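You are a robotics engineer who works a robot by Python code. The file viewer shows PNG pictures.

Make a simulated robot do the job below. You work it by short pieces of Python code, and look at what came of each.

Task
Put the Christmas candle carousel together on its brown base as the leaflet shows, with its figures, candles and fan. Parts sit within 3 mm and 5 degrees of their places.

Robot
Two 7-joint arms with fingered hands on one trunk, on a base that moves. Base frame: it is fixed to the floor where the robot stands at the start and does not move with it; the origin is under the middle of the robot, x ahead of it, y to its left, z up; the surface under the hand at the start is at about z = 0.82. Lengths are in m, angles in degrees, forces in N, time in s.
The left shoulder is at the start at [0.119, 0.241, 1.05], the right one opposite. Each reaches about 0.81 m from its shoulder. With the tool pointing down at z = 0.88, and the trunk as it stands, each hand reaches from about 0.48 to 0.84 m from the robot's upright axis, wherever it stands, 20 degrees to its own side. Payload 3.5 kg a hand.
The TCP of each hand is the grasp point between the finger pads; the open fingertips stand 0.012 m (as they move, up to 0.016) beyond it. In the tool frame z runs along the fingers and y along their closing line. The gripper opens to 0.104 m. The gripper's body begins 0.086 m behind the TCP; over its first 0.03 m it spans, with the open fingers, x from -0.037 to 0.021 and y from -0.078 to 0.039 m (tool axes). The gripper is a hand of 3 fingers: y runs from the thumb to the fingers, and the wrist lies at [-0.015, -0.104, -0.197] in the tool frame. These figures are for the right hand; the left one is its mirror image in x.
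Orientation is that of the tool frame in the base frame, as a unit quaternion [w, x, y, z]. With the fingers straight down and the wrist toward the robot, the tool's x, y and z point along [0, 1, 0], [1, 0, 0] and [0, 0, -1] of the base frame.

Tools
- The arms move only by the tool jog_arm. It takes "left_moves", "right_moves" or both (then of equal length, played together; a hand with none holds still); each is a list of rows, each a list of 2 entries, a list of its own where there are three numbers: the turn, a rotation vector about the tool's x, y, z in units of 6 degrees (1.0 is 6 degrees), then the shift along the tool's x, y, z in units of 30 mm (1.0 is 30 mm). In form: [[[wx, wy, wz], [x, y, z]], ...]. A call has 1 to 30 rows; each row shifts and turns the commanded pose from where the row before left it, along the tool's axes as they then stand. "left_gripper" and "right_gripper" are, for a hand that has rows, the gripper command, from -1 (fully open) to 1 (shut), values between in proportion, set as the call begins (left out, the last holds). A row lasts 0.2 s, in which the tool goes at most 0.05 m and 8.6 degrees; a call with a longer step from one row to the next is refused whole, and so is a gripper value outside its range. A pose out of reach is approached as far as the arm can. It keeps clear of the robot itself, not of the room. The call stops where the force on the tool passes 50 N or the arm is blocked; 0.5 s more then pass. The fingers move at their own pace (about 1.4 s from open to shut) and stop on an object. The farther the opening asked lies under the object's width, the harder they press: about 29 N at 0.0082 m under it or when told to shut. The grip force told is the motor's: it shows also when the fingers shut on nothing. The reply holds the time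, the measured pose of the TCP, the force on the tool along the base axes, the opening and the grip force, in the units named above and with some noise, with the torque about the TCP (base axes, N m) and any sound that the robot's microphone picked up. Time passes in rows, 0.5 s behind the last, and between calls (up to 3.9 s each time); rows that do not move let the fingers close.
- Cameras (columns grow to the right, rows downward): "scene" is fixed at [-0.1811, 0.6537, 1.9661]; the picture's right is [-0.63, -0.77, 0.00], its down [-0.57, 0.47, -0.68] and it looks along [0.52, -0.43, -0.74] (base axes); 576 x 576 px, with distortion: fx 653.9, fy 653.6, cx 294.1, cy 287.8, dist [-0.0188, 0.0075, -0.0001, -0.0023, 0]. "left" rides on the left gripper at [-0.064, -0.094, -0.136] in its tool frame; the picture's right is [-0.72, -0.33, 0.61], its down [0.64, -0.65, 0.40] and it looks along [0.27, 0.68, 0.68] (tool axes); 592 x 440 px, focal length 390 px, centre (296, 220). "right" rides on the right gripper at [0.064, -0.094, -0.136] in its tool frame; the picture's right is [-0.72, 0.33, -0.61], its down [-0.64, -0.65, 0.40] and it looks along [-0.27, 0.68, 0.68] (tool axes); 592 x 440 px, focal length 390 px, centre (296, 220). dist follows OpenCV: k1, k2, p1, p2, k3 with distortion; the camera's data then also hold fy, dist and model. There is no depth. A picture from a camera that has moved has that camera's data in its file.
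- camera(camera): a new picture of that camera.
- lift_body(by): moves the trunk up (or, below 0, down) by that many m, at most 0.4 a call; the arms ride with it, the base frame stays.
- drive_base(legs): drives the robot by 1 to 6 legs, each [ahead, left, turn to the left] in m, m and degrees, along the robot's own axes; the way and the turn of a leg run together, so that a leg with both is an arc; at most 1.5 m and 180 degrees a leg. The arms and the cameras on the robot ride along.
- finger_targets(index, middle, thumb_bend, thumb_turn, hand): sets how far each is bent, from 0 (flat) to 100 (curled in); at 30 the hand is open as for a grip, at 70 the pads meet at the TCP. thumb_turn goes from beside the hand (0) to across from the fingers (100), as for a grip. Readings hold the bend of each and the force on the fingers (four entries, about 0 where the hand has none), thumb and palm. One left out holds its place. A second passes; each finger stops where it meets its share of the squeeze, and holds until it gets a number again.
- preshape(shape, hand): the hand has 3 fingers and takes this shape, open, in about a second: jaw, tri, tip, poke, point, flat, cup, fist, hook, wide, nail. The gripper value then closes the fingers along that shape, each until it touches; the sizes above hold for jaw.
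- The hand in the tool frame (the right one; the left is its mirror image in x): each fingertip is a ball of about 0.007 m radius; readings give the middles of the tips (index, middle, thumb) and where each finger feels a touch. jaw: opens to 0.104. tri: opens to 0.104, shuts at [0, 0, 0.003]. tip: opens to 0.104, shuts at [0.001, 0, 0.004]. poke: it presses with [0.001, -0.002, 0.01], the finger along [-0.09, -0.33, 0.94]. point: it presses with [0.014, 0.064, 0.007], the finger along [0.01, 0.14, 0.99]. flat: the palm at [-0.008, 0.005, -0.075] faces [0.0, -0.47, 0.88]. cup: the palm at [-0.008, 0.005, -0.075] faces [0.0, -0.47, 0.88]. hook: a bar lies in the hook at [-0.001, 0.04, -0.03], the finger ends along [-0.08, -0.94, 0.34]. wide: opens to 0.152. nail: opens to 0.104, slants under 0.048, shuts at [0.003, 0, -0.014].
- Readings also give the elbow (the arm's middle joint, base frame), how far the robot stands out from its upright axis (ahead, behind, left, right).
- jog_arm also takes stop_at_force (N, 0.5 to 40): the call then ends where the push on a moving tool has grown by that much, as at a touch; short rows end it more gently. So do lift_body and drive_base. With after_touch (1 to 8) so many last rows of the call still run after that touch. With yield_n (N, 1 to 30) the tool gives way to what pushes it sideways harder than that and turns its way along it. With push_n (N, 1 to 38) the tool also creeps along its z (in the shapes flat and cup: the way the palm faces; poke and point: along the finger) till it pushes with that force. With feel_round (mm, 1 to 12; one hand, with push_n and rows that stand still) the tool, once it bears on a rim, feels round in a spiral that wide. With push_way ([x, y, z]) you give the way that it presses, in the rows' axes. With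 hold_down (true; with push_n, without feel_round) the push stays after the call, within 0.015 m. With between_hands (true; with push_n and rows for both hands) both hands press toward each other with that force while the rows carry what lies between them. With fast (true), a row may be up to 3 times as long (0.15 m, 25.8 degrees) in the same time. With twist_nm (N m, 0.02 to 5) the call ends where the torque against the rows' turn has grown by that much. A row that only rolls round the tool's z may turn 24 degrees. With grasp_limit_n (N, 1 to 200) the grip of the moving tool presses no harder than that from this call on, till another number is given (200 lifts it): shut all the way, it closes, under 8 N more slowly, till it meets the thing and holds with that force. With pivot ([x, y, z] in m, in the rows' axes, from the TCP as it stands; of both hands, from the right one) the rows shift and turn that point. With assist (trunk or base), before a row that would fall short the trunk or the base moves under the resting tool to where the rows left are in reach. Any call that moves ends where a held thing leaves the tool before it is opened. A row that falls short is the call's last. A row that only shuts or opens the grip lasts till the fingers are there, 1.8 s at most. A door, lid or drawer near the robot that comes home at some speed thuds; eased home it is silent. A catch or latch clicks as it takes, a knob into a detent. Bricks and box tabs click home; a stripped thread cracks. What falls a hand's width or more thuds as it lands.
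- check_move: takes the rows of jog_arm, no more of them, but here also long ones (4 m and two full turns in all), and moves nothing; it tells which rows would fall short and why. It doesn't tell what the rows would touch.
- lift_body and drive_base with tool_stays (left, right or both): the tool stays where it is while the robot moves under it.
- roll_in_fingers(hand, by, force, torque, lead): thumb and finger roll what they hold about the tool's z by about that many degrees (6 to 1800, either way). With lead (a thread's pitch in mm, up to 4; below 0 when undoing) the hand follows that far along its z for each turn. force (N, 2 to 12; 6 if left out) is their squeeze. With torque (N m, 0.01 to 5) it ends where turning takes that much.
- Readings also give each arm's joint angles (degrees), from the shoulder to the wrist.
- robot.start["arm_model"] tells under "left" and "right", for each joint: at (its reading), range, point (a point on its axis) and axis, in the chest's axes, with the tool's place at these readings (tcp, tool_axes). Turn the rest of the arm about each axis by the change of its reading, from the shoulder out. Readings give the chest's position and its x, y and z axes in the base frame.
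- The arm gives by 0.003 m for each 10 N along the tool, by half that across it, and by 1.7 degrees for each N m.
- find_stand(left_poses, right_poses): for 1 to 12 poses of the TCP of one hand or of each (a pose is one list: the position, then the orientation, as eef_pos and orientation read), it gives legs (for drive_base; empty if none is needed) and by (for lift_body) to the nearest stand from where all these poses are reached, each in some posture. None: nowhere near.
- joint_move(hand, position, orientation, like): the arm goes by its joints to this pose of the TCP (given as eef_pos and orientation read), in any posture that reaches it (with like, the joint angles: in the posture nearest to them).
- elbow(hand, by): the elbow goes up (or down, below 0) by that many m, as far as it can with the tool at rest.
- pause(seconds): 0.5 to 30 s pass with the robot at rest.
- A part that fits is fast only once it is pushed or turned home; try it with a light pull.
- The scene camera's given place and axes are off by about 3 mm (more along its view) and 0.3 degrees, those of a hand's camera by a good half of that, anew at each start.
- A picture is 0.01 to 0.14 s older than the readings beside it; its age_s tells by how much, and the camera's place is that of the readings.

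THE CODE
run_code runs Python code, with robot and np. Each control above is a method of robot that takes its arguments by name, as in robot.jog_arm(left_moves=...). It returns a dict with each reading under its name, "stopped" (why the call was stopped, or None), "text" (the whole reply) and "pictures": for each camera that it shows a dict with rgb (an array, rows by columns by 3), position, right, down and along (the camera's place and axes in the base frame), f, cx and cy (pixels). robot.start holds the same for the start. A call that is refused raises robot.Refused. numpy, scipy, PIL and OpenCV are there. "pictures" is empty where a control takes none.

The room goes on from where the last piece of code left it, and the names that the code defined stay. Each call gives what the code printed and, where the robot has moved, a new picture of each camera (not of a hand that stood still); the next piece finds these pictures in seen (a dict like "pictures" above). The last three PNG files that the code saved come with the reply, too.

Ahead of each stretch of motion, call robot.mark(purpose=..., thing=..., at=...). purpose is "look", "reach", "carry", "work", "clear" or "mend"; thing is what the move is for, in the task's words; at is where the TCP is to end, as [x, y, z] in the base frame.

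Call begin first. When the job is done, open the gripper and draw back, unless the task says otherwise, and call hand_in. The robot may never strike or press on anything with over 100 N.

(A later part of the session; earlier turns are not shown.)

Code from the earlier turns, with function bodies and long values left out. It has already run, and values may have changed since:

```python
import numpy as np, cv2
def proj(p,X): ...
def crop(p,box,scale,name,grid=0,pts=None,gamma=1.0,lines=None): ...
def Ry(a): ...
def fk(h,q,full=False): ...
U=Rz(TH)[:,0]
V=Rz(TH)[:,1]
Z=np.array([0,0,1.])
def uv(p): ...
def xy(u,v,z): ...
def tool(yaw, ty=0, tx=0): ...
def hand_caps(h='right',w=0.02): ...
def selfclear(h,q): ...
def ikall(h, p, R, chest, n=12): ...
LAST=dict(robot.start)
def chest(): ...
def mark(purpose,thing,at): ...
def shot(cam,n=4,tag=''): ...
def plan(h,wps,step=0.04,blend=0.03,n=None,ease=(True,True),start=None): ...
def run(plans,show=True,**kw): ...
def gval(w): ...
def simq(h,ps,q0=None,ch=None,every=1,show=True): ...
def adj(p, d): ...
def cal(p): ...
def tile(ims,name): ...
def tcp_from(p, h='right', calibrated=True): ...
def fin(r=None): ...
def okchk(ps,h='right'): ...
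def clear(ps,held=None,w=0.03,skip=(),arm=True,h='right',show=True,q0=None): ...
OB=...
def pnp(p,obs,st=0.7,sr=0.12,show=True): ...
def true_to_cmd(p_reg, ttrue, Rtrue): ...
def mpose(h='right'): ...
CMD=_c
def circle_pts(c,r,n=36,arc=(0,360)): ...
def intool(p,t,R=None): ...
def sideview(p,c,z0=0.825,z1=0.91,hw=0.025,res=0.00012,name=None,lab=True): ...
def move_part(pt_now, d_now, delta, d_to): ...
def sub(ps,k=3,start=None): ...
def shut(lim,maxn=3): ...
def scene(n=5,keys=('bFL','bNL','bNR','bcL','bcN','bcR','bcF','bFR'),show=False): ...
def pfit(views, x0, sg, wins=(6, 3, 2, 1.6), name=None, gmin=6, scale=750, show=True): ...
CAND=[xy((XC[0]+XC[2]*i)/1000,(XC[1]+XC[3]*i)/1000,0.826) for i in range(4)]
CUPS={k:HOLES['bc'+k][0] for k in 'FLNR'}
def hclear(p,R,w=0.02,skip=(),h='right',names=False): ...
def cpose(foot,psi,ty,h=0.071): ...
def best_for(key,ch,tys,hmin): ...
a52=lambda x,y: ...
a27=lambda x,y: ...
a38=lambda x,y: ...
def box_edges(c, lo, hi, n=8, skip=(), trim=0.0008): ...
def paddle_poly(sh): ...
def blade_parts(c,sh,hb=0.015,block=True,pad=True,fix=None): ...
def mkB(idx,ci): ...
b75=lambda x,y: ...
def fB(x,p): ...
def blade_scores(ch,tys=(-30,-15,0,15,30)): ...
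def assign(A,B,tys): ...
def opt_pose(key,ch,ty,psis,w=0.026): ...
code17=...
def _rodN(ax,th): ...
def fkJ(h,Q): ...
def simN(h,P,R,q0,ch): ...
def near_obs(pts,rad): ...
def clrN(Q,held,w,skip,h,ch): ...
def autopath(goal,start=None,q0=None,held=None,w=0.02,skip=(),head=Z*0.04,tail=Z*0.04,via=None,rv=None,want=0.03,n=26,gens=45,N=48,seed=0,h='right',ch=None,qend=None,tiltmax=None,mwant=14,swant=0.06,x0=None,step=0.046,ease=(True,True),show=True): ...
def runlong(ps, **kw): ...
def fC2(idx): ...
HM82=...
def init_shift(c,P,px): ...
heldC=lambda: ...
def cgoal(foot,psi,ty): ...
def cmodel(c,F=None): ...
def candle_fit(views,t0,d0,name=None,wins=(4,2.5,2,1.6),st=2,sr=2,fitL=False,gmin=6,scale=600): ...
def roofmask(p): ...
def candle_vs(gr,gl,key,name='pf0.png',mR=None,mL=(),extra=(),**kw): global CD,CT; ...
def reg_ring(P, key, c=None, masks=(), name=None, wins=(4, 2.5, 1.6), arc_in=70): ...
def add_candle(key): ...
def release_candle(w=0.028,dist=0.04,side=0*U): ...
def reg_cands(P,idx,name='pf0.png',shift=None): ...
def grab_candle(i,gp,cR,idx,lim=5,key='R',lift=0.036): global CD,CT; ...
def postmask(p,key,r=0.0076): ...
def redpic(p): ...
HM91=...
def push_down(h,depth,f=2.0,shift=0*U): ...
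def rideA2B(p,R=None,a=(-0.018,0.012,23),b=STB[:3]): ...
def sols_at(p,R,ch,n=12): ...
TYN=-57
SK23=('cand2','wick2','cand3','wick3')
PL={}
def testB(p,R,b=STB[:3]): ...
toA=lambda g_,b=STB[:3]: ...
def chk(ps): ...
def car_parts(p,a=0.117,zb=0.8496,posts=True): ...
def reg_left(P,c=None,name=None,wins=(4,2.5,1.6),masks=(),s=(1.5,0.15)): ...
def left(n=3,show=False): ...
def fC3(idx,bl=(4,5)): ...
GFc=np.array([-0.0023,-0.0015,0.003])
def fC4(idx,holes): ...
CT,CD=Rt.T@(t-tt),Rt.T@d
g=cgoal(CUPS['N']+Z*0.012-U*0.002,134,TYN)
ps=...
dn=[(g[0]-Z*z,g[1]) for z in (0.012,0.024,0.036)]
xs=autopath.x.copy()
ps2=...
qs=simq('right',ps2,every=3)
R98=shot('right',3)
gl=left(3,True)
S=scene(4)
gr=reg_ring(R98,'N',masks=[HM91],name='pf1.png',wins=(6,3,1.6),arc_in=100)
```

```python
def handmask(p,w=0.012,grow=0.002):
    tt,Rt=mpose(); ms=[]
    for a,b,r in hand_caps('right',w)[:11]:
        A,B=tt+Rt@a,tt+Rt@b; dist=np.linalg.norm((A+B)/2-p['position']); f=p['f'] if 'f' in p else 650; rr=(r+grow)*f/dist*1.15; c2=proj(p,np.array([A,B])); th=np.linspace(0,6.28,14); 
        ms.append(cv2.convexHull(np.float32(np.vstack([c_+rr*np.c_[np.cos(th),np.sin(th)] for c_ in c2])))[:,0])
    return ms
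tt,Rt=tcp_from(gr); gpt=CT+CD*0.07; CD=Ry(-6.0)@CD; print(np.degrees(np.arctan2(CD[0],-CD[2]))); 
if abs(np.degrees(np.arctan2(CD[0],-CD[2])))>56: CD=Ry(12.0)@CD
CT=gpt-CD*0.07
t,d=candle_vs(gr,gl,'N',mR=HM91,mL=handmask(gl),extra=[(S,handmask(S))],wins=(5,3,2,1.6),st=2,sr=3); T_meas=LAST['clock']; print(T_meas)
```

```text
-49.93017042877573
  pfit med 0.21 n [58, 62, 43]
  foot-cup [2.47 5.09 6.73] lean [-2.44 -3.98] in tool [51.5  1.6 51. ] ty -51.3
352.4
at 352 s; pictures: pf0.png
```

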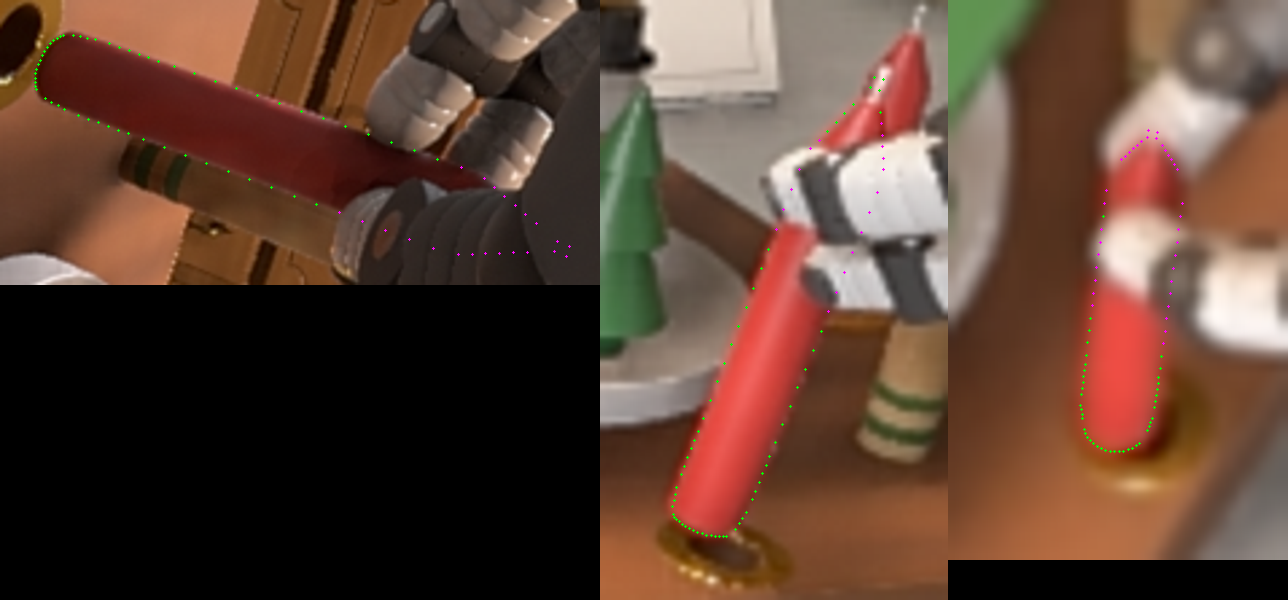

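```python
def hdir(): z_=CMD['right'][1][:,2].copy(); z_[2]=0; return z_/np.linalg.norm(z_)
e=hdir(); g=move_part(t,d,CUPS['N']+Z*0.0028-e*0.0014-t,Z+e*np.radians(1.4))
r=run({'right':plan('right',[g],n=3)},stop_at_force=2.5); fin()
R99=shot('right',2); gl=left(2); S=scene(3)
gr=reg_ring(R99,'N',masks=[HM91],wins=(5,3,1.6),arc_in=70)
tile([sideview(gl,CUPS['N'],0.84,0.90,hw=0.016,res=0.00008),sideview(gr,CUPS['N'],0.84,0.90,hw=0.016,res=0.00008)],'sv.png')
def ringmask(p,key): return cv2.convexHull(np.float32(proj(p,CUPS[key]+circle_pts((0,0,0),0.0085,20)[0])))[:,0]
t,d=candle_vs(gr,gl,'N',mR=HM91,mL=handmask(gl),extra=[(S,handmask(S)+[ringmask(S,'N')])],wins=(3,2,1.6),st=2,sr=2)
```

```text
t=353.5 stopped=None
  right uv [0.3565 0.1632 0.9247] F [1.1, 0.2, -1.0] M [-0.01, 0.01, 0.03] w 0.006 gf 4.8 q [9.1, 27.1, -24.0, 135.3, 23.9, -64.9, -58.5]
  >> right joints allow a turn about the tool's z of: [50.0, -220.0]
   right n 3 meas-cmd mm [-0.4 -0.1 -1.9] deg [-0.17 -0.02 -0.06]
  tips [[0.0062, 0.0083, 0.0038], [-0.0117, 0.0081, 0.0045], [0.0005, -0.0144, 0.0036]] ff [1.9, 3.1, 0.0, 0.1, 5.2, 0.0] bend [69.0, 68.0, 66.0, 100.0] touch [[0.0044, 0.0039, 0.0068], [-0.0101, 0.0038, 0.0021], [-0.0009, -0.0084, 0.0039]]
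   ring reg [-0.4  -2.47 -0.47  0.   -0.    0.   13.28  7.2 ]
  pfit med 0.29 n [55, 62, 15]
  foot-cup [-0.44  0.42  2.58] lean [0.08 0.24] in tool [50.6  1.3 51.6] ty -50.1
at 353 s; pictures: scene, right, sv.png, pf0.png
```

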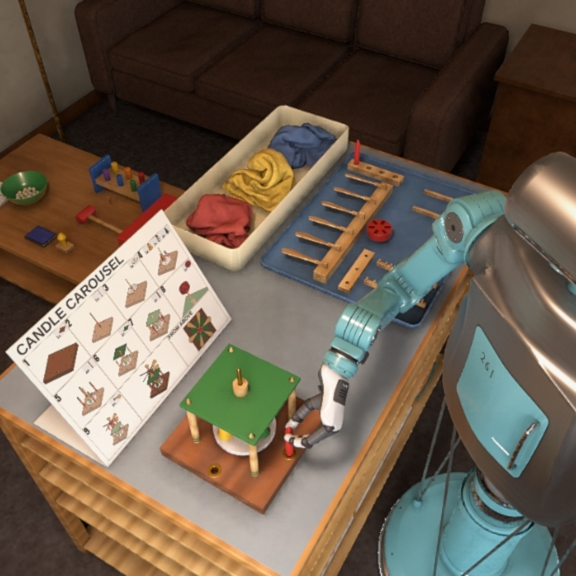

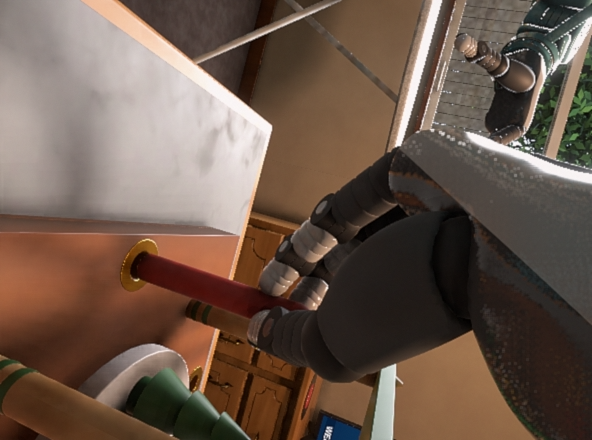

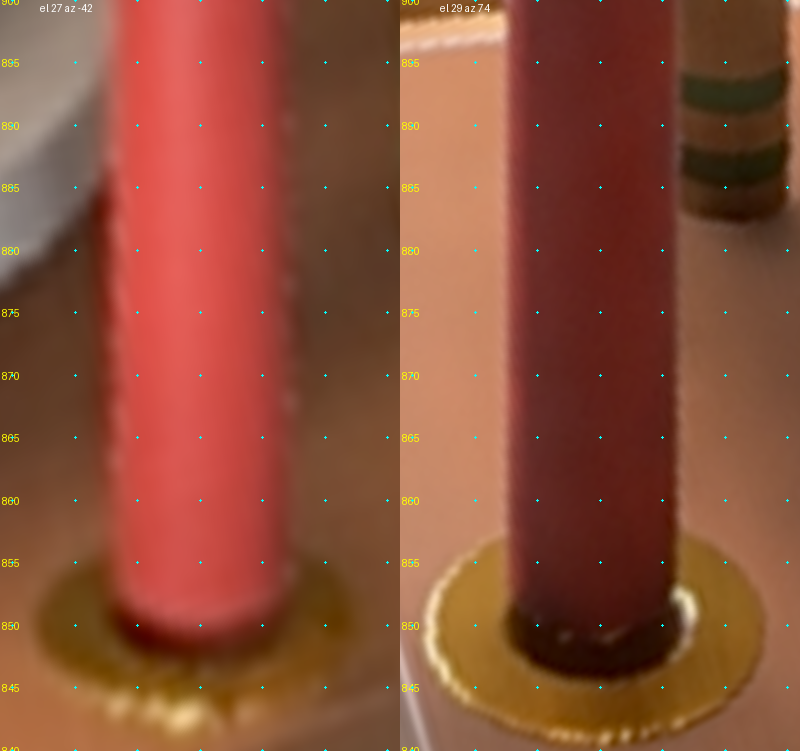

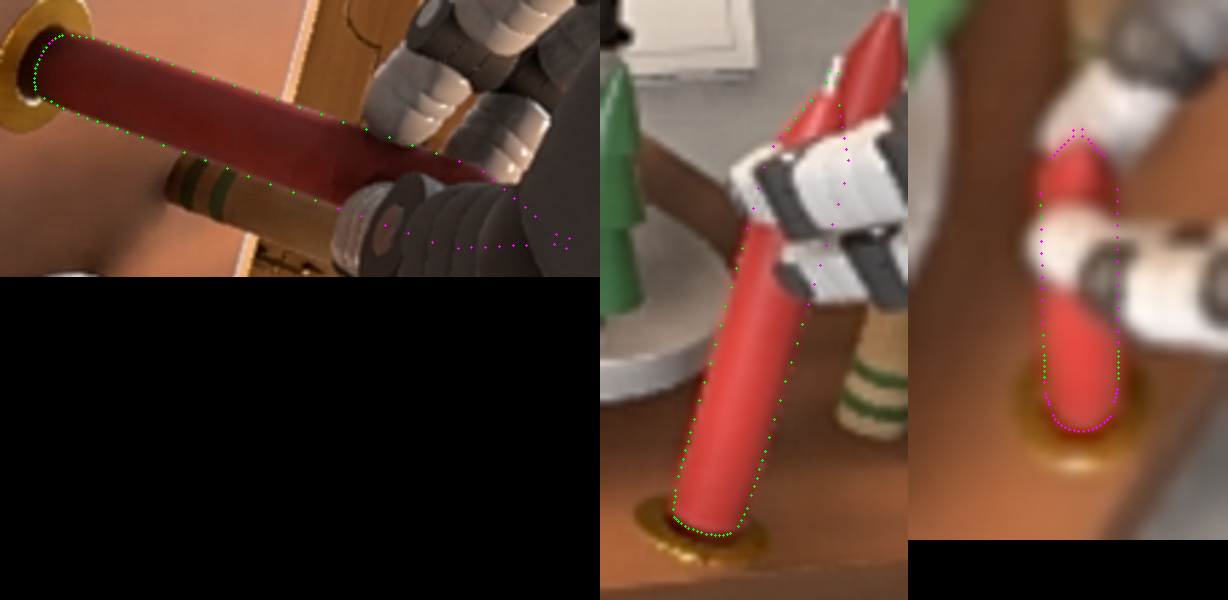

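```python
r=push_down(0.0026,0.025,shift=xy(0.0,-0.0008,0))
gl=left(2); sideview(gl,CUPS['N'],0.84,0.94,hw=0.02,res=0.00015,name='sv.png')
```

```text
t=356.9 stopped=stopped in row 14 (right hand): the force on the tool changed by as much as was asked; the commanded pose now lies on the row's line, as far along as the tool got
  right uv [0.3572 0.1623 0.8998] F [-0.3, 0.4, 1.0] M [0.02, -0.01, -0.02] w 0.0056 gf 5.0 q [6.0, 26.9, -24.2, 132.1, 22.9, -59.6, -60.8]
  >> right joints allow a turn about the tool's z of: [50.0, -210.0] | stopped in row 14 (right hand): the force on the tool changed by as much as was asked; the commanded pose now lies on the row's line, as far along as the tool got
   right n 14 meas-cmd mm [ 0.3 -0.   1.1] deg [-0.06 -0.1   0.02]
   (resync)
  tips [[0.0062, 0.0083, 0.0038], [-0.0111, 0.009, 0.0053], [0.0005, -0.0144, 0.0036]] ff [2.2, 3.4, 0.0, 0.0, 5.2, 0.0] bend [69.0, 68.0, 66.0, 100.0] touch [[0.004, 0.0029, 0.007], [-0.0105, 0.0053, 0.0052], [-0.0008, -0.0083, 0.0047]]
  went down 25.1 mm
at 357 s; pictures: scene, right, sv.png
```

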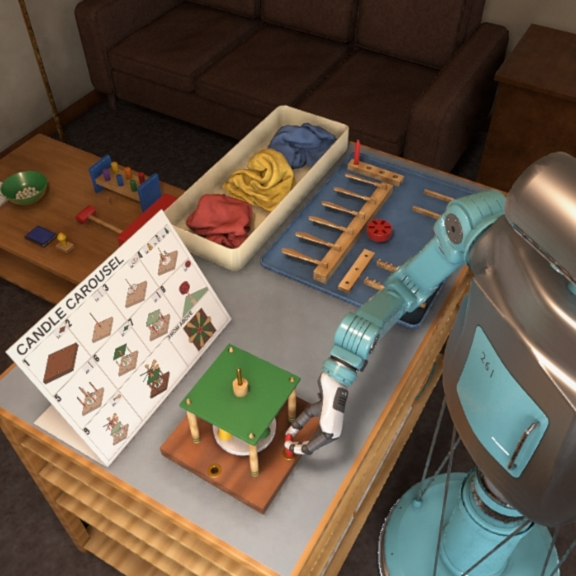

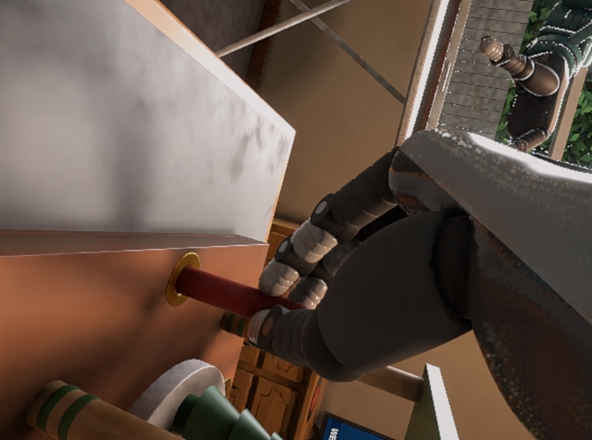

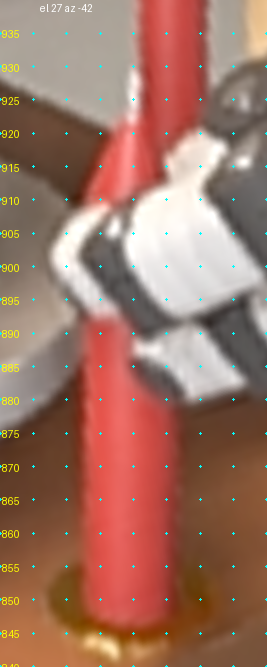

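```python
p0,R0=CMD['right']; print(chk([(p0-R0[:,2]*0.035,R0)]))
r=release_candle(w=0.027,dist=0.035); add_candle('N')
gl=left(2); sideview(gl,CUPS['N'],0.84,0.94,hw=0.02,res=0.00015,name='sv.png')
gp3=cpose(CAND[3],36,-64,h=0.070); tz=gp3[1][:,2]; pre=(gp3[0]-tz*0.03,gp3[1]); print(hclear(*gp3,w=0.028,skip=('cand3','wick3'),names=True),[q.round(0) for q in sols_at(*gp3,chest())])
R_=CMD['right'][1]
ps=autopath(pre,w=0.028,head=-R_[:,2]*0.02+Z*0.02-V*0.01,tail=-tz*0.04+Z*0.01,via=[xy(0.35,-0.02,1.02),xy(0.5,-0.27,1.0),xy(0.58,-0.52,0.99)],mwant=8,swant=0.08,qend=sols_at(*gp3,chest())[0],step=0.048); print(okchk(ps[:30])); _=simq('right',ps,every=3); clear(sub(ps),None,0.028)
```

```text
every row is in reach
clear: hand-pNR 25@0, hand-roof 30@0, hand-treeb 30@0, hand-tree 34@0, hand-base 37@0, hand-disc2 38@0
t=359.2 stopped=None
  right uv [0.3381 0.1429 0.9233] F [1.5, 0.2, 1.3] M [0.01, 0.03, -0.01] w 0.0248 gf 0.0 q [4.1, 27.0, -24.4, 139.4, 20.4, -64.8, -58.1]
  >> right joints allow a turn about the tool's z of: [50.0, -220.0]
   right n 4 meas-cmd mm [ 0.8 -0.1 -0.2] deg [-0.06 -0.13  0.  ]
  tips [[0.006, 0.0197, 0.0047], [-0.0111, 0.02, 0.0045], [-0.0002, -0.0212, 0.0036]] ff [0.1, 0.0, 0.0, 0.0, 0.0, 0.0] bend [60.0, 59.0, 61.0, 100.0] touch None
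(np.float64(0.018363252028155225), 'bl5') [array([ -13.,   38.,  110.,   50.,   64.,  -45., -138.]), array([ -13.,   38.,  110.,   50., -116.,   45.,   42.])]
autopath cost 15.0 rows 23 clear 20 self 91 margin 1 err 0.0000 len 0.97 qend [ -42.   30.   77.   65.   93.  -20. -115.]
True
0 [0.332 0.132 0.934] [  4.  29. -23. 143.  24. -67. -57.] err 0.000 self 0.097 elbow [ 0.32 -0.28  0.95]
3 [0.365 0.05  0.893] [-13.  50.  -3. 136.  65. -50. -67.] err 0.000 self 0.143 elbow [ 0.37 -0.38  1.02]
6 [ 0.45  -0.056  0.897] [-46.  50.  32. 135.  78. -42. -75.] err 0.000 self 0.147 elbow [ 0.32 -0.46  1.09]
9 [ 0.534 -0.163  0.917] [-56.  38.  52. 131.  81. -42. -79.] err 0.000 self 0.125 elbow [ 0.25 -0.48  1.1 ]
12 [ 0.604 -0.28   0.932] [-56.  30.  62. 121.  82. -38. -82.] err 0.000 self 0.110 elbow [ 0.21 -0.48  1.09]
15 [ 0.635 -0.413  0.926] [-55.  25.  68. 106.  88. -34. -93.] err 0.000 self 0.098 elbow [ 0.19 -0.48  1.08]
18 [ 0.636 -0.55   0.925] [-53.  22.  73.  93.  85. -27. -96.] err 0.000 self 0.091 elbow [ 0.18 -0.47  1.07]
21 [ 0.647 -0.67   0.916] [ -46.   28.   76.   71.   88.  -18. -106.] err 0.000 self 0.105 elbow [ 0.22 -0.46  1.06]
22 [ 0.653 -0.682  0.908] [ -43.   30.   77.   66.   93.  -20. -115.] err 0.000 self 0.110 elbow [ 0.23 -0.46  1.05]
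clear: hand-cand3 20@68, hand-wick3 22@68, hand-bl5 23@68, hand-wN 25@0, hand-pNR 28@7, hand-base 30@13
at 359 s; pictures: scene, right, sv.png
```

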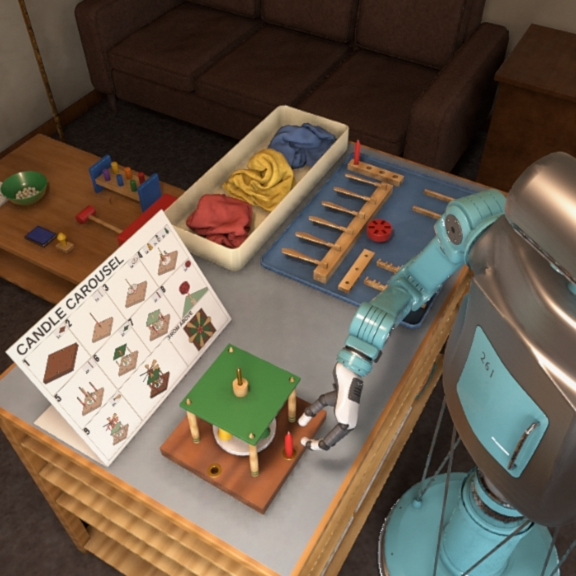

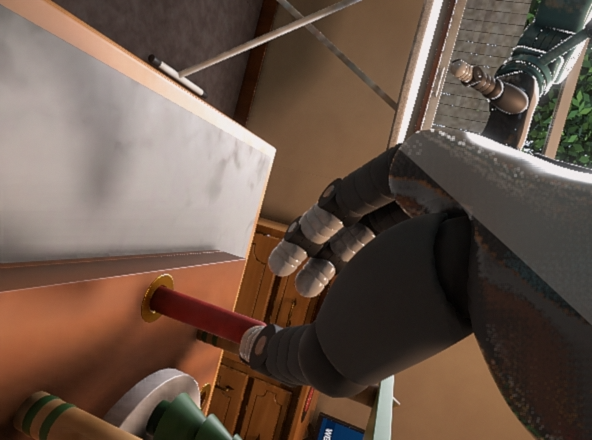

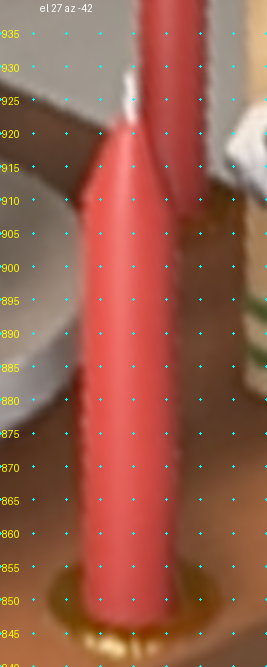

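```python
code17=code17.replace("show=True):\n    st=start","show=True,qtol=35,qw=0.02,j2max=72):\n    st=start").replace("np.abs(Q[:,-1]-qend)-35,0,None).sum(1)*0.02","np.abs(Q[:,-1]-qend)-qtol,0,None).sum(1)*qw").replace("np.clip(Q[:,:,1]-72,0,None).sum(1)*0.02","np.clip(Q[:,:,1]-j2max,0,None).sum(1)*0.03")
open('lib17.py','w').write(code17); exec(code17)
qe=sols_at(*pre,chest())[0]
ps=autopath(pre,w=0.028,head=-V*0.03-U*0.012,tail=-tz*0.04+Z*0.01,via=[xy(0.35,-0.02,1.0),xy(0.52,-0.27,1.0),xy(0.6,-0.52,0.99)],mwant=8,swant=0.07,qend=qe,qtol=12,qw=0.06,step=0.048,want=0.035); print(okchk(ps[:30])); qs=simq('right',ps,every=3); clear(sub(ps),None,0.028)
st3=(gp3[0]+Z*0.036,gp3[1]); q3=simq('right',[gp3,st3],q0=qs[-1],show=False)[-1]
gh=cpose(CUPS['L']+Z*0.01,50,-58,h=0.07); R_=tool(0,-61); CDn=R_.T@Z; CTn=GFc-CDn*0.07; heldN=[(CTn+CDn*0.006,CTn+CDn*0.092,0.007)]
psL=autopath(gh,start=st3,q0=q3,held=heldN,w=0.012,skip=SK23,head=Z*0.06,tail=V*0.025+Z*0.12,via=[xy(0.68,-0.45,1.03),xy(0.62,-0.1,1.12),xy(0.53,0.28,1.16)],tiltmax=(CDn,40),want=0.025,gens=50,n=32,j2max=52,step=0.049); xL=autopath.x.copy()
_=simq('right',psL,q0=q3,every=3); print(chk(ps[2::3]+[pre,gp3,st3]+psL[1::2]+[gh,(gh[0]-Z*0.034,gh[1])]))
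```

```text
autopath cost 16.0 rows 25 clear 20 self 91 margin 3 err 0.0000 len 1.09 qend [ -13.   31.  105.   65.   61.  -46. -126.]
True
0 [0.33  0.131 0.92 ] [  2.  29. -24. 141.  23. -65. -58.] err 0.000 self 0.096 elbow [ 0.32 -0.29  0.95]
3 [0.323 0.104 0.897] [ 11.  34. -20. 135.  50. -78. -55.] err 0.000 self 0.109 elbow [ 0.36 -0.27  0.96]
6 [0.401 0.006 0.931] [  4.  50.   3. 135.  74. -85. -54.] err 0.000 self 0.143 elbow [ 0.4  -0.34  1.02]
9 [ 0.483 -0.1    0.976] [-19.  51.  42. 135.  84. -92. -61.] err 0.000 self 0.149 elbow [ 0.37 -0.4   1.05]
12 [ 0.556 -0.215  1.01 ] [ -25.   43.   68.  127.   82. -100.  -73.] err 0.000 self 0.136 elbow [ 0.32 -0.42  1.04]
15 [ 0.607 -0.346  1.015] [-26.  33.  85. 117.  74. -95. -89.] err 0.000 self 0.117 elbow [ 0.28 -0.42  1.02]
18 [ 0.628 -0.482  0.987] [ -22.   24.   96.  104.   68.  -80. -105.] err 0.000 self 0.096 elbow [ 0.24 -0.4   0.99]
21 [ 0.632 -0.606  0.948] [ -16.   22.  103.   87.   63.  -61. -116.] err 0.000 self 0.092 elbow [ 0.25 -0.38  0.97]
24 [ 0.653 -0.682  0.908] [ -14.   31.  105.   66.   61.  -46. -126.] err 0.000 self 0.111 elbow [ 0.29 -0.39  0.99]
clear: hand-cand3 20@74, hand-wick3 22@74, hand-bl5 23@74, hand-wN 26@0, hand-cN 29@0, hand-pNR 33@13
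autopath cost 20.1 rows 27 clear 10 self 54 margin 8 err 0.0000 len 1.23 qend [  63.   -2.  -67.   61.  -15. -105.   26.]
0 [ 0.67  -0.698  0.95 ] [ -18.   37.  106.   62.   61.  -48. -121.] err 0.000 self 0.124 elbow [ 0.3  -0.41  1.02]
3 [ 0.682 -0.573  0.991] [-19.  36.  97.  85.  53. -71. -91.] err 0.000 self 0.123 elbow [ 0.3  -0.41  1.01]
6 [ 0.682 -0.427  1.005] [-14.  37.  86. 101.  54. -86. -69.] err 0.000 self 0.125 elbow [ 0.32 -0.4   1.01]
9 [ 0.663 -0.284  1.028] [ -7.  39.  70. 117.  52. -94. -44.] err 0.000 self 0.128 elbow [ 0.35 -0.37  1.  ]
12 [ 0.64  -0.14   1.049] [  4.  46.  43. 126.  44. -97. -18.] err 0.000 self 0.141 elbow [ 0.4  -0.34  1.02]
15 [0.626 0.005 1.058] [ 34.  53.  -2. 120.  36. -98.   4.] err 0.000 self 0.150 elbow [ 0.46 -0.27  1.07]
18 [0.613 0.151 1.058] [  61.   34.  -29.   98.   22. -100.    5.] err 0.000 self 0.125 elbow [ 0.47 -0.13  1.08]
21 [0.562 0.284 1.051] [ 76.  10. -47.  67.   5. -96.   8.] err 0.000 self 0.086 elbow [0.41 0.   1.13]
24 [0.467 0.279 0.977] [  68.   -2.  -65.   63.  -13. -107.   22.] err 0.000 self 0.058 elbow [0.34 0.03 1.08]
26 [0.462 0.268 0.93 ] [  63.   -2.  -68.   61.  -15. -105.   26.] err 0.000 self 0.054 elbow [0.34 0.02 1.06]
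every row is in reach
at 359 s; pictures: scene
```

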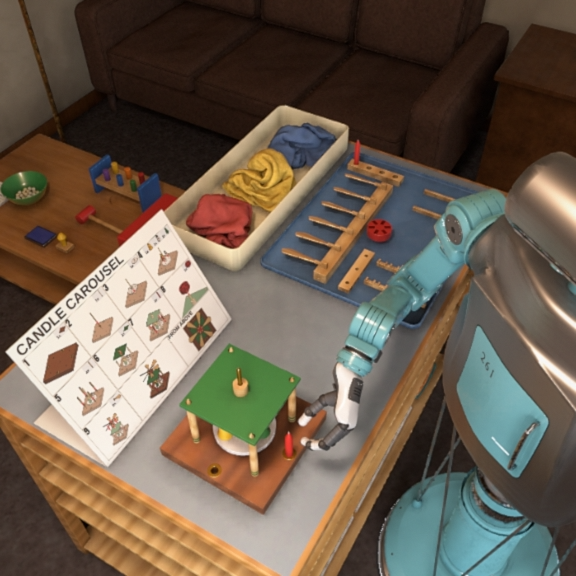

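```python
mark('reach','candle',gp3[0])
r=run({'right':ps},right_gripper=gval(0.028)); fin()
R100=shot('right',3); c=cal(R100)
_,P_,T_=fC4([3],[0,1,2])(np.r_[np.zeros(6),7.7],c); crop(R100,(0,100,400,440),2.5,'r.png',pts=proj(c,P_[::3]))
```

```text
t=364.7 stopped=None
  right uv [ 0.6532 -0.6805  0.9086] F [0.0, -0.8, 0.1] M [0.01, -0.02, 0.03] w 0.0257 gf 0.1 q [-15.3, 30.4, 103.4, 65.6, 62.6, -44.5, -124.7]
  >> right joints allow a turn about the tool's z of: [240.0, -240.0]
   right n 25 meas-cmd mm [0.8 0.5 1.1] deg [-0.15 -0.01  0.01]
  tips [[0.006, 0.0197, 0.0047], [-0.0111, 0.02, 0.0045], [-0.0002, -0.0212, 0.0036]] ff [0.1, 0.0, 0.0, 0.0, 0.0, 0.0] bend [60.0, 59.0, 61.0, 100.0] touch None
at 365 s; pictures: scene, right, r.png
```

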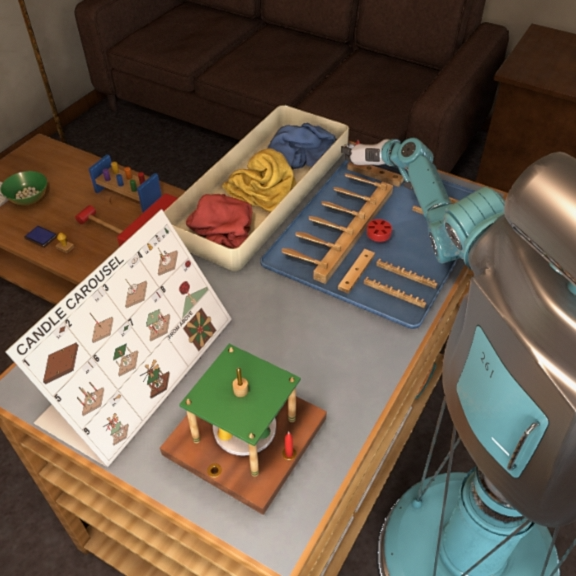

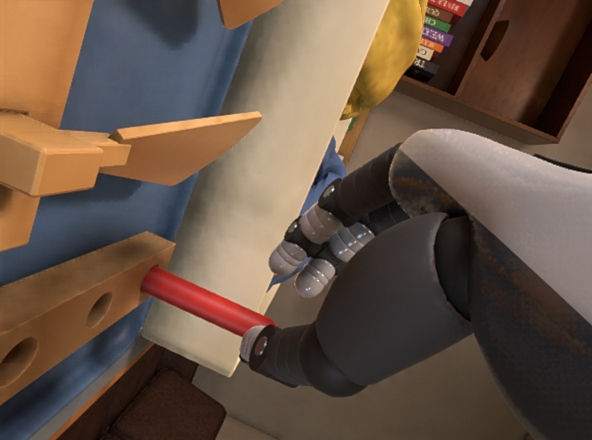

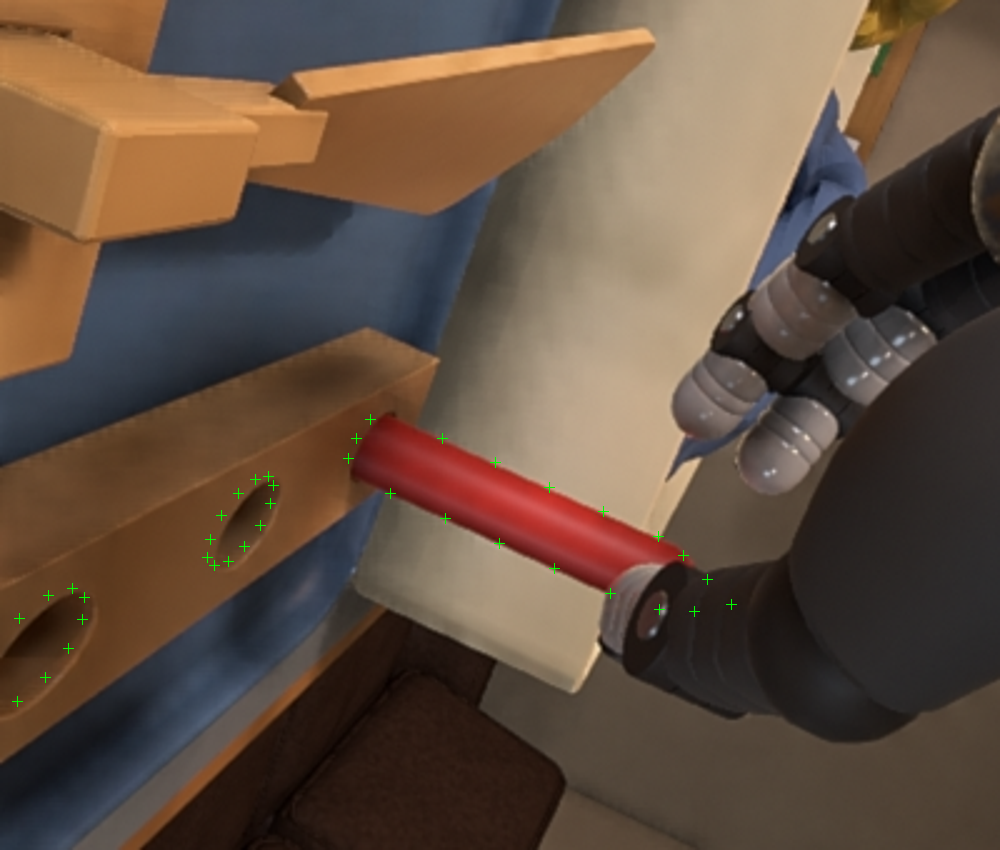

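```python
c=pnp(c,[(CAND[1]+Z*0.0168,np.array([16,361]),1.5),(CAND[2]+Z*0.0168,np.array([99,310]),1.0)],st=2,sr=0.1)
x,sd=pfit([(c,fC4([3],[1,2]),[HM82])],np.r_[np.zeros(6),7.7],[1.5,1.5,1.5,.15,.15,.15,.1],wins=(5,3,2,1.6),gmin=4); cR=adj(c,x[:6]); print(x.round(2),(uv(tcp_from(cR)[0]-mpose()[0])*1000).round(1))
gg=true_to_cmd(cR,*gp3); sh=cR['position']-cal(R100)['position']
ps=plan('right',[(gg[0]-gg[1][:,2]*0.016,gg[1]),gg],n=4,blend=0.008); clear(sub(ps),None,0.027,skip=('cand3','wick3'))
r=run({'right':ps},stop_at_force=2.0); fin()
R101=shot('right',3); c=cal(R101); c['position']=c['position']+sh
x,sd=pfit([(c,fC4([3],[1,2]),[HM82])],np.r_[np.zeros(6),7.7],[1.5,1.5,1.5,.15,.15,.15,.1],wins=(6,3,2,1.6),name='pf1.png',scale=900,gmin=4); cR=adj(c,x[:6]); print(x.round(2),'grasp pt',(intool(cR,CAND[3]+Z*0.07)*1000).round(1))
```

```text
pnp right 2 [-0.86 -0.83 -0.34  0.01 -0.01  0.  ] res [0.5 0.4]
  pfit med 0.21 n [98]
[ 0.09  0.3  -0.64  0.12  0.04 -0.11  7.51] [-1.9 -0.7 -1.7]
clear: hand-bl5 20@11, hand-basket 20@11, hand-brack 26@11, hand-crack 39@11, hand-tray 41@11, hand-bl4 42@8
t=366.3 stopped=None
  right uv [ 0.6693 -0.7026  0.8936] F [-0.4, -0.2, 0.6] M [0.02, -0.02, -0.02] w 0.0257 gf 0.0 q [-16.0, 37.3, 105.4, 50.6, 69.5, -41.8, -136.1]
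  >> right joints allow a turn about the tool's z of: [130.0, -290.0]
   right n 4 meas-cmd mm [-0.1  0.8 -1.4] deg [-0.11 -0.16  0.12]
  tips [[0.006, 0.0197, 0.0047], [-0.0111, 0.02, 0.0045], [-0.0002, -0.0212, 0.0036]] ff [0.1, 0.0, 0.1, 0.1, 0.0, 0.0] bend [60.0, 59.0, 61.0, 100.0] touch None
  pfit med 0.26 n [104]
[-0.86  0.29  0.53  0.01  0.11 -0.14  7.62] grasp pt [-4.5 -1.8  2.8]
at 366 s; pictures: scene, right, pf1.png
```

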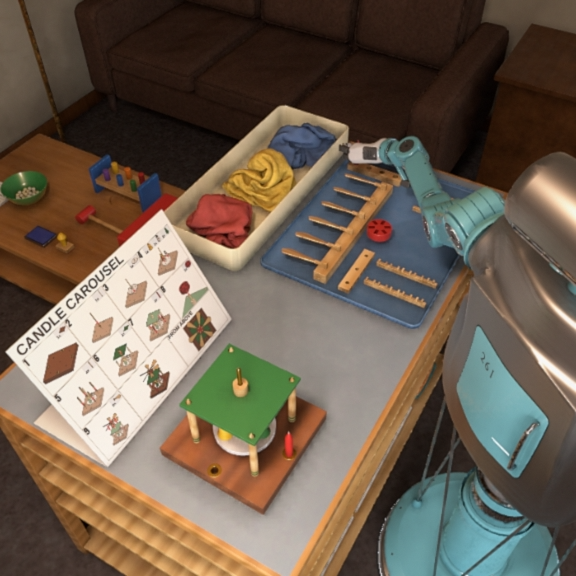

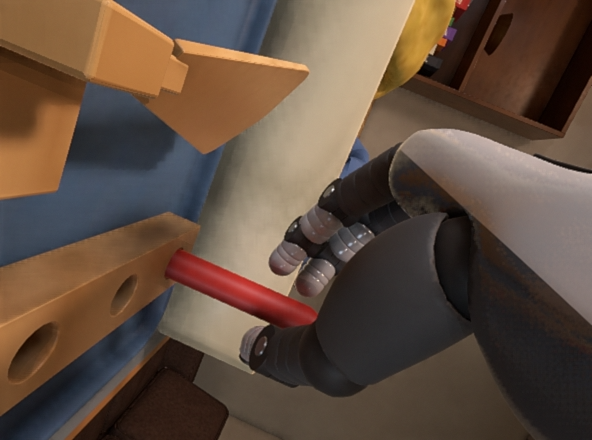

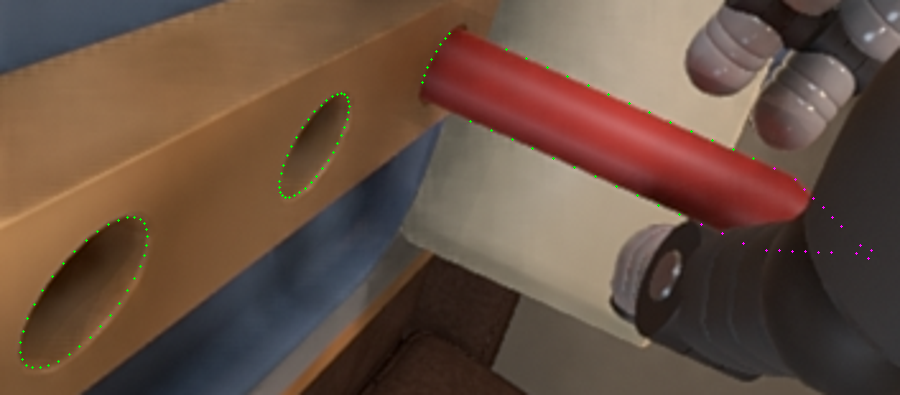

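```python
tt,Rt=tcp_from(cR); CT,CD=Rt.T@(CAND[3]-tt),Rt.T@Z
shut(4); mark('carry','candle',CUPS['L']+Z*0.05); p,R=CMD['right']
r=run({'right':[(p+Z*z,R) for z in (0.002,0.006,0.011,0.016,0.021,0.028,0.038)]},stop_at_force=3); fin()
OB.pop('cand3'); OB.pop('wick3')
R102=shot('right',2); c=cal(R102); tt,Rt=tcp_from(c); print(CT*1000,np.degrees(np.arctan2(CD[0],-CD[2])))
t,d=candle_fit([(c,[HM91])],tt+Rt@CT,Rt@CD,'pf0.png',wins=(8,4,2.5,1.6),st=1.0,sr=2,scale=800)
CT,CD=Rt.T@(t-tt),Rt.T@d; print(CT*1000,np.degrees(np.arctan2(CD[0],-CD[2])),np.degrees(uv(d)[:2]),'grasp pt',(CT+CD*0.07)*1000)
# expected pose in the fingers on arrival
CTa,CDa=CT.copy(),CD.copy(); gpt=CT+CD*0.068; CD=Ry(-3.5)@CD; CT=gpt-CD*0.068; print('expected ty',np.degrees(np.arctan2(CD[0],-CD[2])))
g=cgoal(CUPS['L']+Z*0.013+V*0.001,50,-60); print(hclear(*g,w=0.01,names=True),hclear(g[0]-Z*0.036,g[1],w=0.026,names=True))
ps=autopath(g,held=heldC(),w=0.012,head=Z*0.06,tail=V*0.028+Z*0.12,via=[xy(0.68,-0.45,1.03),xy(0.62,-0.1,1.12),xy(0.53,0.28,1.16)],tiltmax=(CD,35),want=0.03,gens=35,n=32,j2max=52,step=0.049,x0=xL)
_=simq('right',ps,every=3); clear(sub(ps),heldC(),0.012); print(okchk(ps[:30]),chk(ps[1::2]+[g,(g[0]-Z*0.036,g[1])]))
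```

```text
t=367.6 stopped=None
  right uv [ 0.6693 -0.7023  0.8936] F [-0.2, 0.0, -0.3] M [-0.01, 0.01, 0.02] w 0.0088 gf 4.0 q [-16.0, 37.3, 105.3, 50.7, 69.4, -41.8, -135.9]
  >> right joints allow a turn about the tool's z of: [130.0, -290.0]
   right n 2 meas-cmd mm [ 0.2  1.  -0.8] deg [-0.08 -0.1   0.1 ]
  tips [[0.0058, 0.0119, 0.0036], [-0.0103, 0.0124, 0.0036], [0.0, -0.0133, 0.0039]] ff [2.8, 1.6, 0.0, 0.0, 4.4, 0.0] bend [66.0, 66.0, 66.0, 100.0] touch [[0.0047, 0.0073, 0.0064], [-0.0097, 0.0073, 0.0022], [0.0002, -0.0064, 0.0041]]
t=369.7 stopped=None
  right uv [ 0.6694 -0.7015  0.9318] F [-0.5, 0.8, -0.8] M [-0.03, -0.01, 0.03] w 0.0089 gf 4.6 q [-17.8, 36.9, 105.7, 58.3, 63.7, -45.1, -125.8]
  >> right joints allow a turn about the tool's z of: [170.0, -240.0]
   right n 7 meas-cmd mm [-0.2  0.7 -0.3] deg [-0.   -0.07  0.03]
  tips [[0.0061, 0.0112, 0.0028], [-0.0103, 0.0124, 0.0036], [-0.0012, -0.0127, 0.0037]] ff [2.5, 1.8, 0.1, 0.1, 4.3, 0.0] bend [66.0, 66.0, 66.0, 100.0] touch [[0.0037, 0.0063, 0.0061], [-0.0103, 0.0071, 0.0018], [-0.0008, -0.0078, 0.0031]]
[58.4718 -2.1798 33.3512] -64.13491494128759
  pfit med 0.12 n [56]
[57.061  -3.6662 36.0966] -61.38153462235665 [0.8823 3.784 ] grasp pt [-4.2914  0.2365  2.6205]
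expected ty -57.88153462235664
(np.float64(0.020267115533091896), 'roof') (np.float64(0.018316703453580167), 'pNL')
autopath cost 20.4 rows 28 clear 13 self 54 margin 8 err 0.0000 len 1.25 qend [  62.   -2.  -68.   63.  -17. -105.   28.]
0 [ 0.671 -0.697  0.952] [ -19.   37.  105.   62.   61.  -47. -120.] err 0.000 self 0.124 elbow [ 0.3  -0.41  1.02]
3 [ 0.679 -0.57   0.979] [-21.  36.  96.  84.  54. -71. -91.] err 0.000 self 0.123 elbow [ 0.3  -0.42  1.02]
6 [ 0.674 -0.427  0.986] [-16.  37.  85.  99.  56. -86. -70.] err 0.000 self 0.124 elbow [ 0.31 -0.4   1.01]
9 [ 0.65  -0.288  1.012] [-10.  37.  70. 117.  53. -94. -46.] err 0.000 self 0.125 elbow [ 0.33 -0.38  1.  ]
12 [ 0.627 -0.15   1.041] [  1.  45.  45. 129.  45. -98. -19.] err 0.000 self 0.139 elbow [ 0.39 -0.35  1.02]
15 [ 0.619 -0.008  1.055] [ 31.  54.   1. 122.  38. -99.   4.] err 0.000 self 0.151 elbow [ 0.46 -0.28  1.07]
18 [0.618 0.136 1.055] [ 58.  36. -26. 100.  25. -99.   5.] err 0.000 self 0.128 elbow [ 0.47 -0.14  1.08]
21 [0.593 0.276 1.048] [ 74.  14. -41.  67.  11. -91.   6.] err 0.000 self 0.095 elbow [ 0.43 -0.02  1.12]
24 [0.487 0.297 1.016] [  72.   -1.  -61.   63.  -10. -104.   20.] err 0.000 self 0.063 elbow [0.36 0.03 1.1 ]
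27 [0.46  0.268 0.931] [  62.   -2.  -68.   63.  -17. -105.   29.] err 0.000 self 0.054 elbow [0.34 0.01 1.06]
clear: held-base 13@83, hand-roof 15@79, held-roof 19@80, hand-pNL 22@83, held-crack 29@0, hand-basket 30@0
True every row is in reach
at 370 s; pictures: scene, right, pf0.png
```

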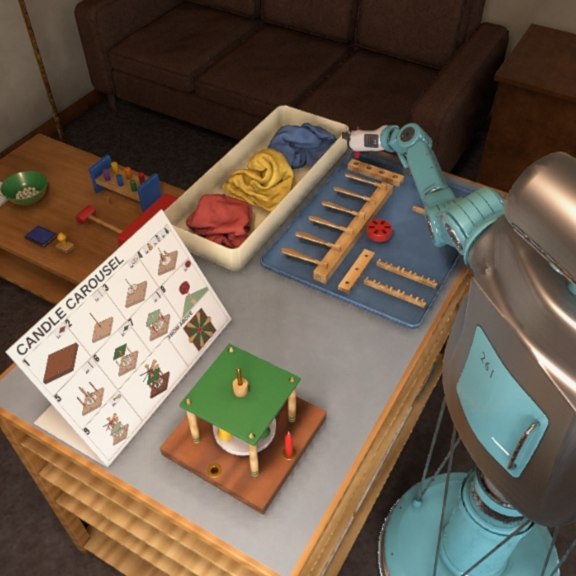

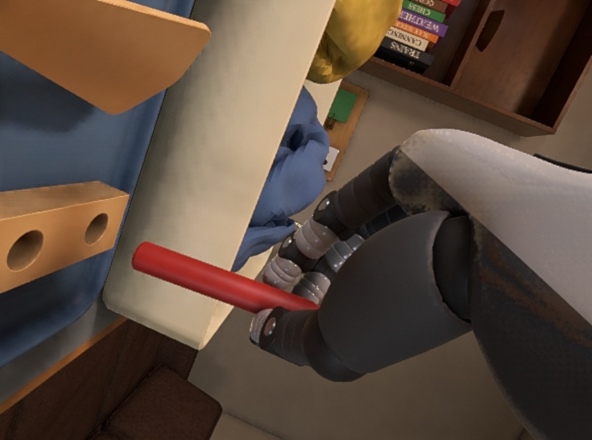

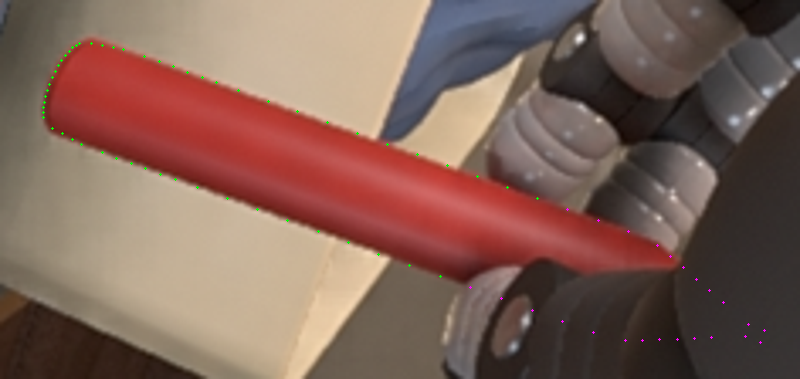

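```python
k=len(ps)-5; tail_=[(p+V*0.004*min(1,(i+1)/2),R) for i,(p,R) in enumerate(ps[k:])]
ps2=ps[:k]+plan('right',tail_,start=ps[k-1],n=30-k,blend=0.01,ease=(False,True)); print(len(ps2),[round(np.linalg.norm(a[0]-b[0])*1000) for a,b in zip(ps2[k-2:-1],ps2[k-1:])])
cl=clear(sub(ps2),heldC(),0.012); assert okchk(ps2)
r=run({'right':ps2}); fin()
R103=shot('right',3); gl=left(3,True); S=scene(4)
gr=reg_ring(R103,'L',masks=[HM91],name='pf1.png',wins=(7,3,1.6),arc_in=100)
tile([sideview(gl,CUPS['L'],0.84,0.96,hw=0.025,res=0.00015),sideview(gr,CUPS['L'],0.84,0.96,hw=0.025,res=0.00015),sideview(S,CUPS['L'],0.83,0.95,hw=0.025,res=0.00015)],'sv.png')
```

```text
30 [44, 25, 26, 30, 31, 31, 21, 10]
clear: held-base 13@89, hand-roof 19@84, held-roof 23@86, hand-pNL 26@89, held-crack 29@0, hand-basket 30@0
t=376.1 stopped=None
  right uv [0.4614 0.2717 0.9341] F [0.1, 0.0, 0.2] M [0.0, 0.02, -0.02] w 0.0085 gf 4.1 q [64.8, -1.7, -71.8, 61.2, -12.6, -105.5, 30.9]
  >> right joints allow a turn about the tool's z of: [30.0, -80.0]
   right n 30 meas-cmd mm [ 1.2 -0.6  2. ] deg [ 0.19  0.03 -0.21]
  tips [[0.0061, 0.0112, 0.0028], [-0.0103, 0.0124, 0.0036], [-0.001, -0.0121, 0.0031]] ff [2.5, 1.3, 0.1, 0.0, 3.9, 0.1] bend [68.0, 66.0, 67.0, 100.0] touch [[0.0043, 0.0055, 0.0047], [-0.0097, 0.0067, 0.0019], [-0.0006, -0.0056, 0.0041]]
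[-0.17  0.09 -0.12 -0.   -0.01  0.  ]
   ring reg [-1.41  0.98  0.4  -0.   -0.   -0.   13.52  7.32]
at 376 s; pictures: scene, right, pf1.png, sv.png
```

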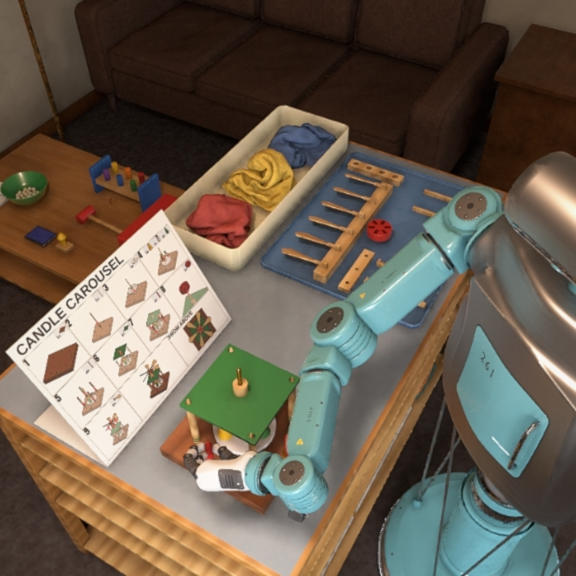

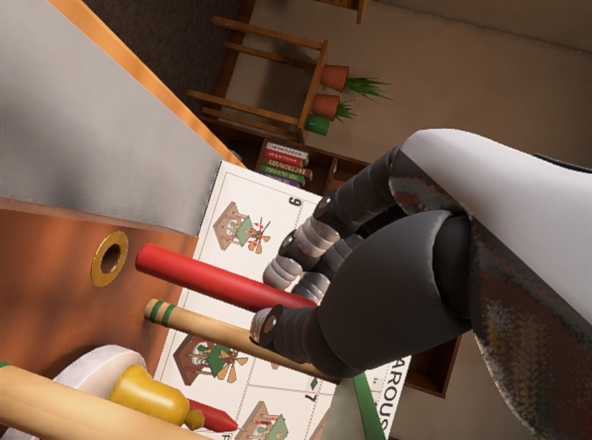

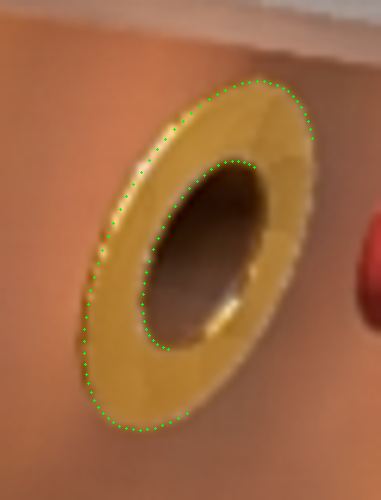

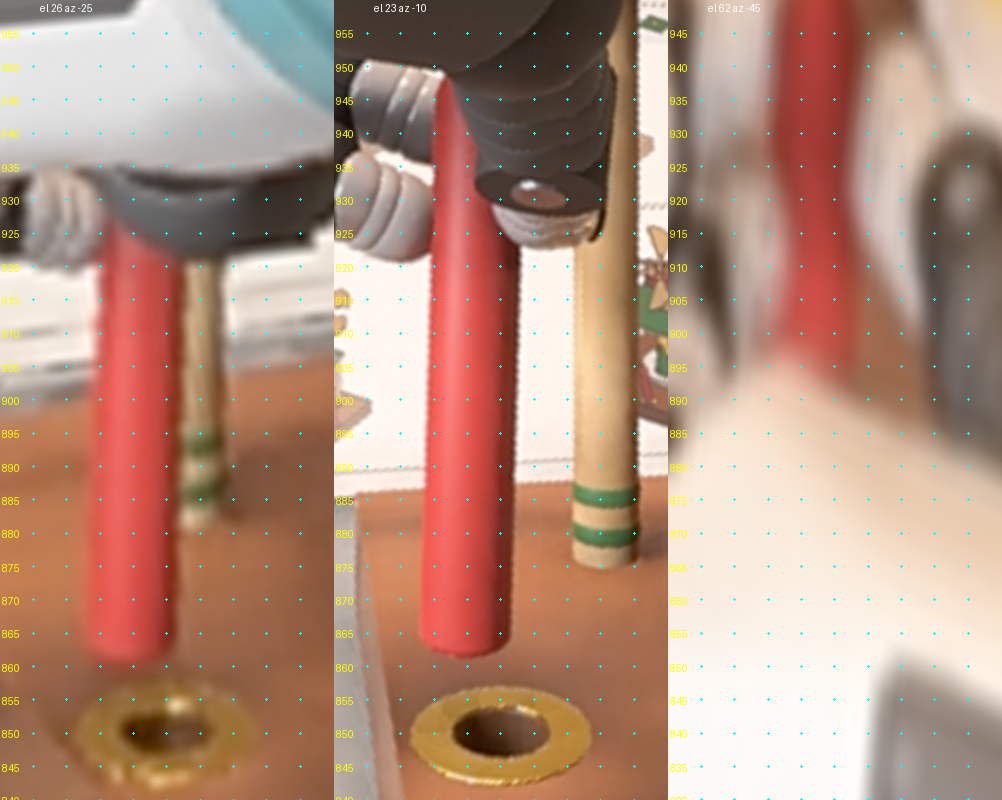

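```python
S=scene(8)
ML=[np.array([(0,0),(592,0),(592,proj(gl,CUPS['L']+Z*0.071)[0][1]),(0,proj(gl,CUPS['L']+Z*0.071)[0][1])])]
vs=proj(S,CUPS['L']+Z*0.066)[0]; MS=[np.array([(0,vs[1]),(576,vs[1]),(576,576),(0,576)])]
t,d=candle_vs(gr,gl,'L',mR=HM91,mL=ML,extra=[(S,MS)],wins=(5,3,2,1.6),st=2,sr=2)
print((CT+CD*0.068)*1000)
print('nominal from readings',(uv(mpose()[0]+mpose()[1]@CT-CUPS['L'])*1000).round(1))
```

```text
pfit med 0.18 n [56, 54, 27]
  foot-cup [ 1.85  5.14 13.51] lean [-0.49 -1.56] in tool [55.1 -1.3 40.1] ty -58.3
[-2.7209  0.8152  4.4102]
nominal from readings [ 2.9  6.3 14.7]
at 376 s; pictures: pf0.png
```

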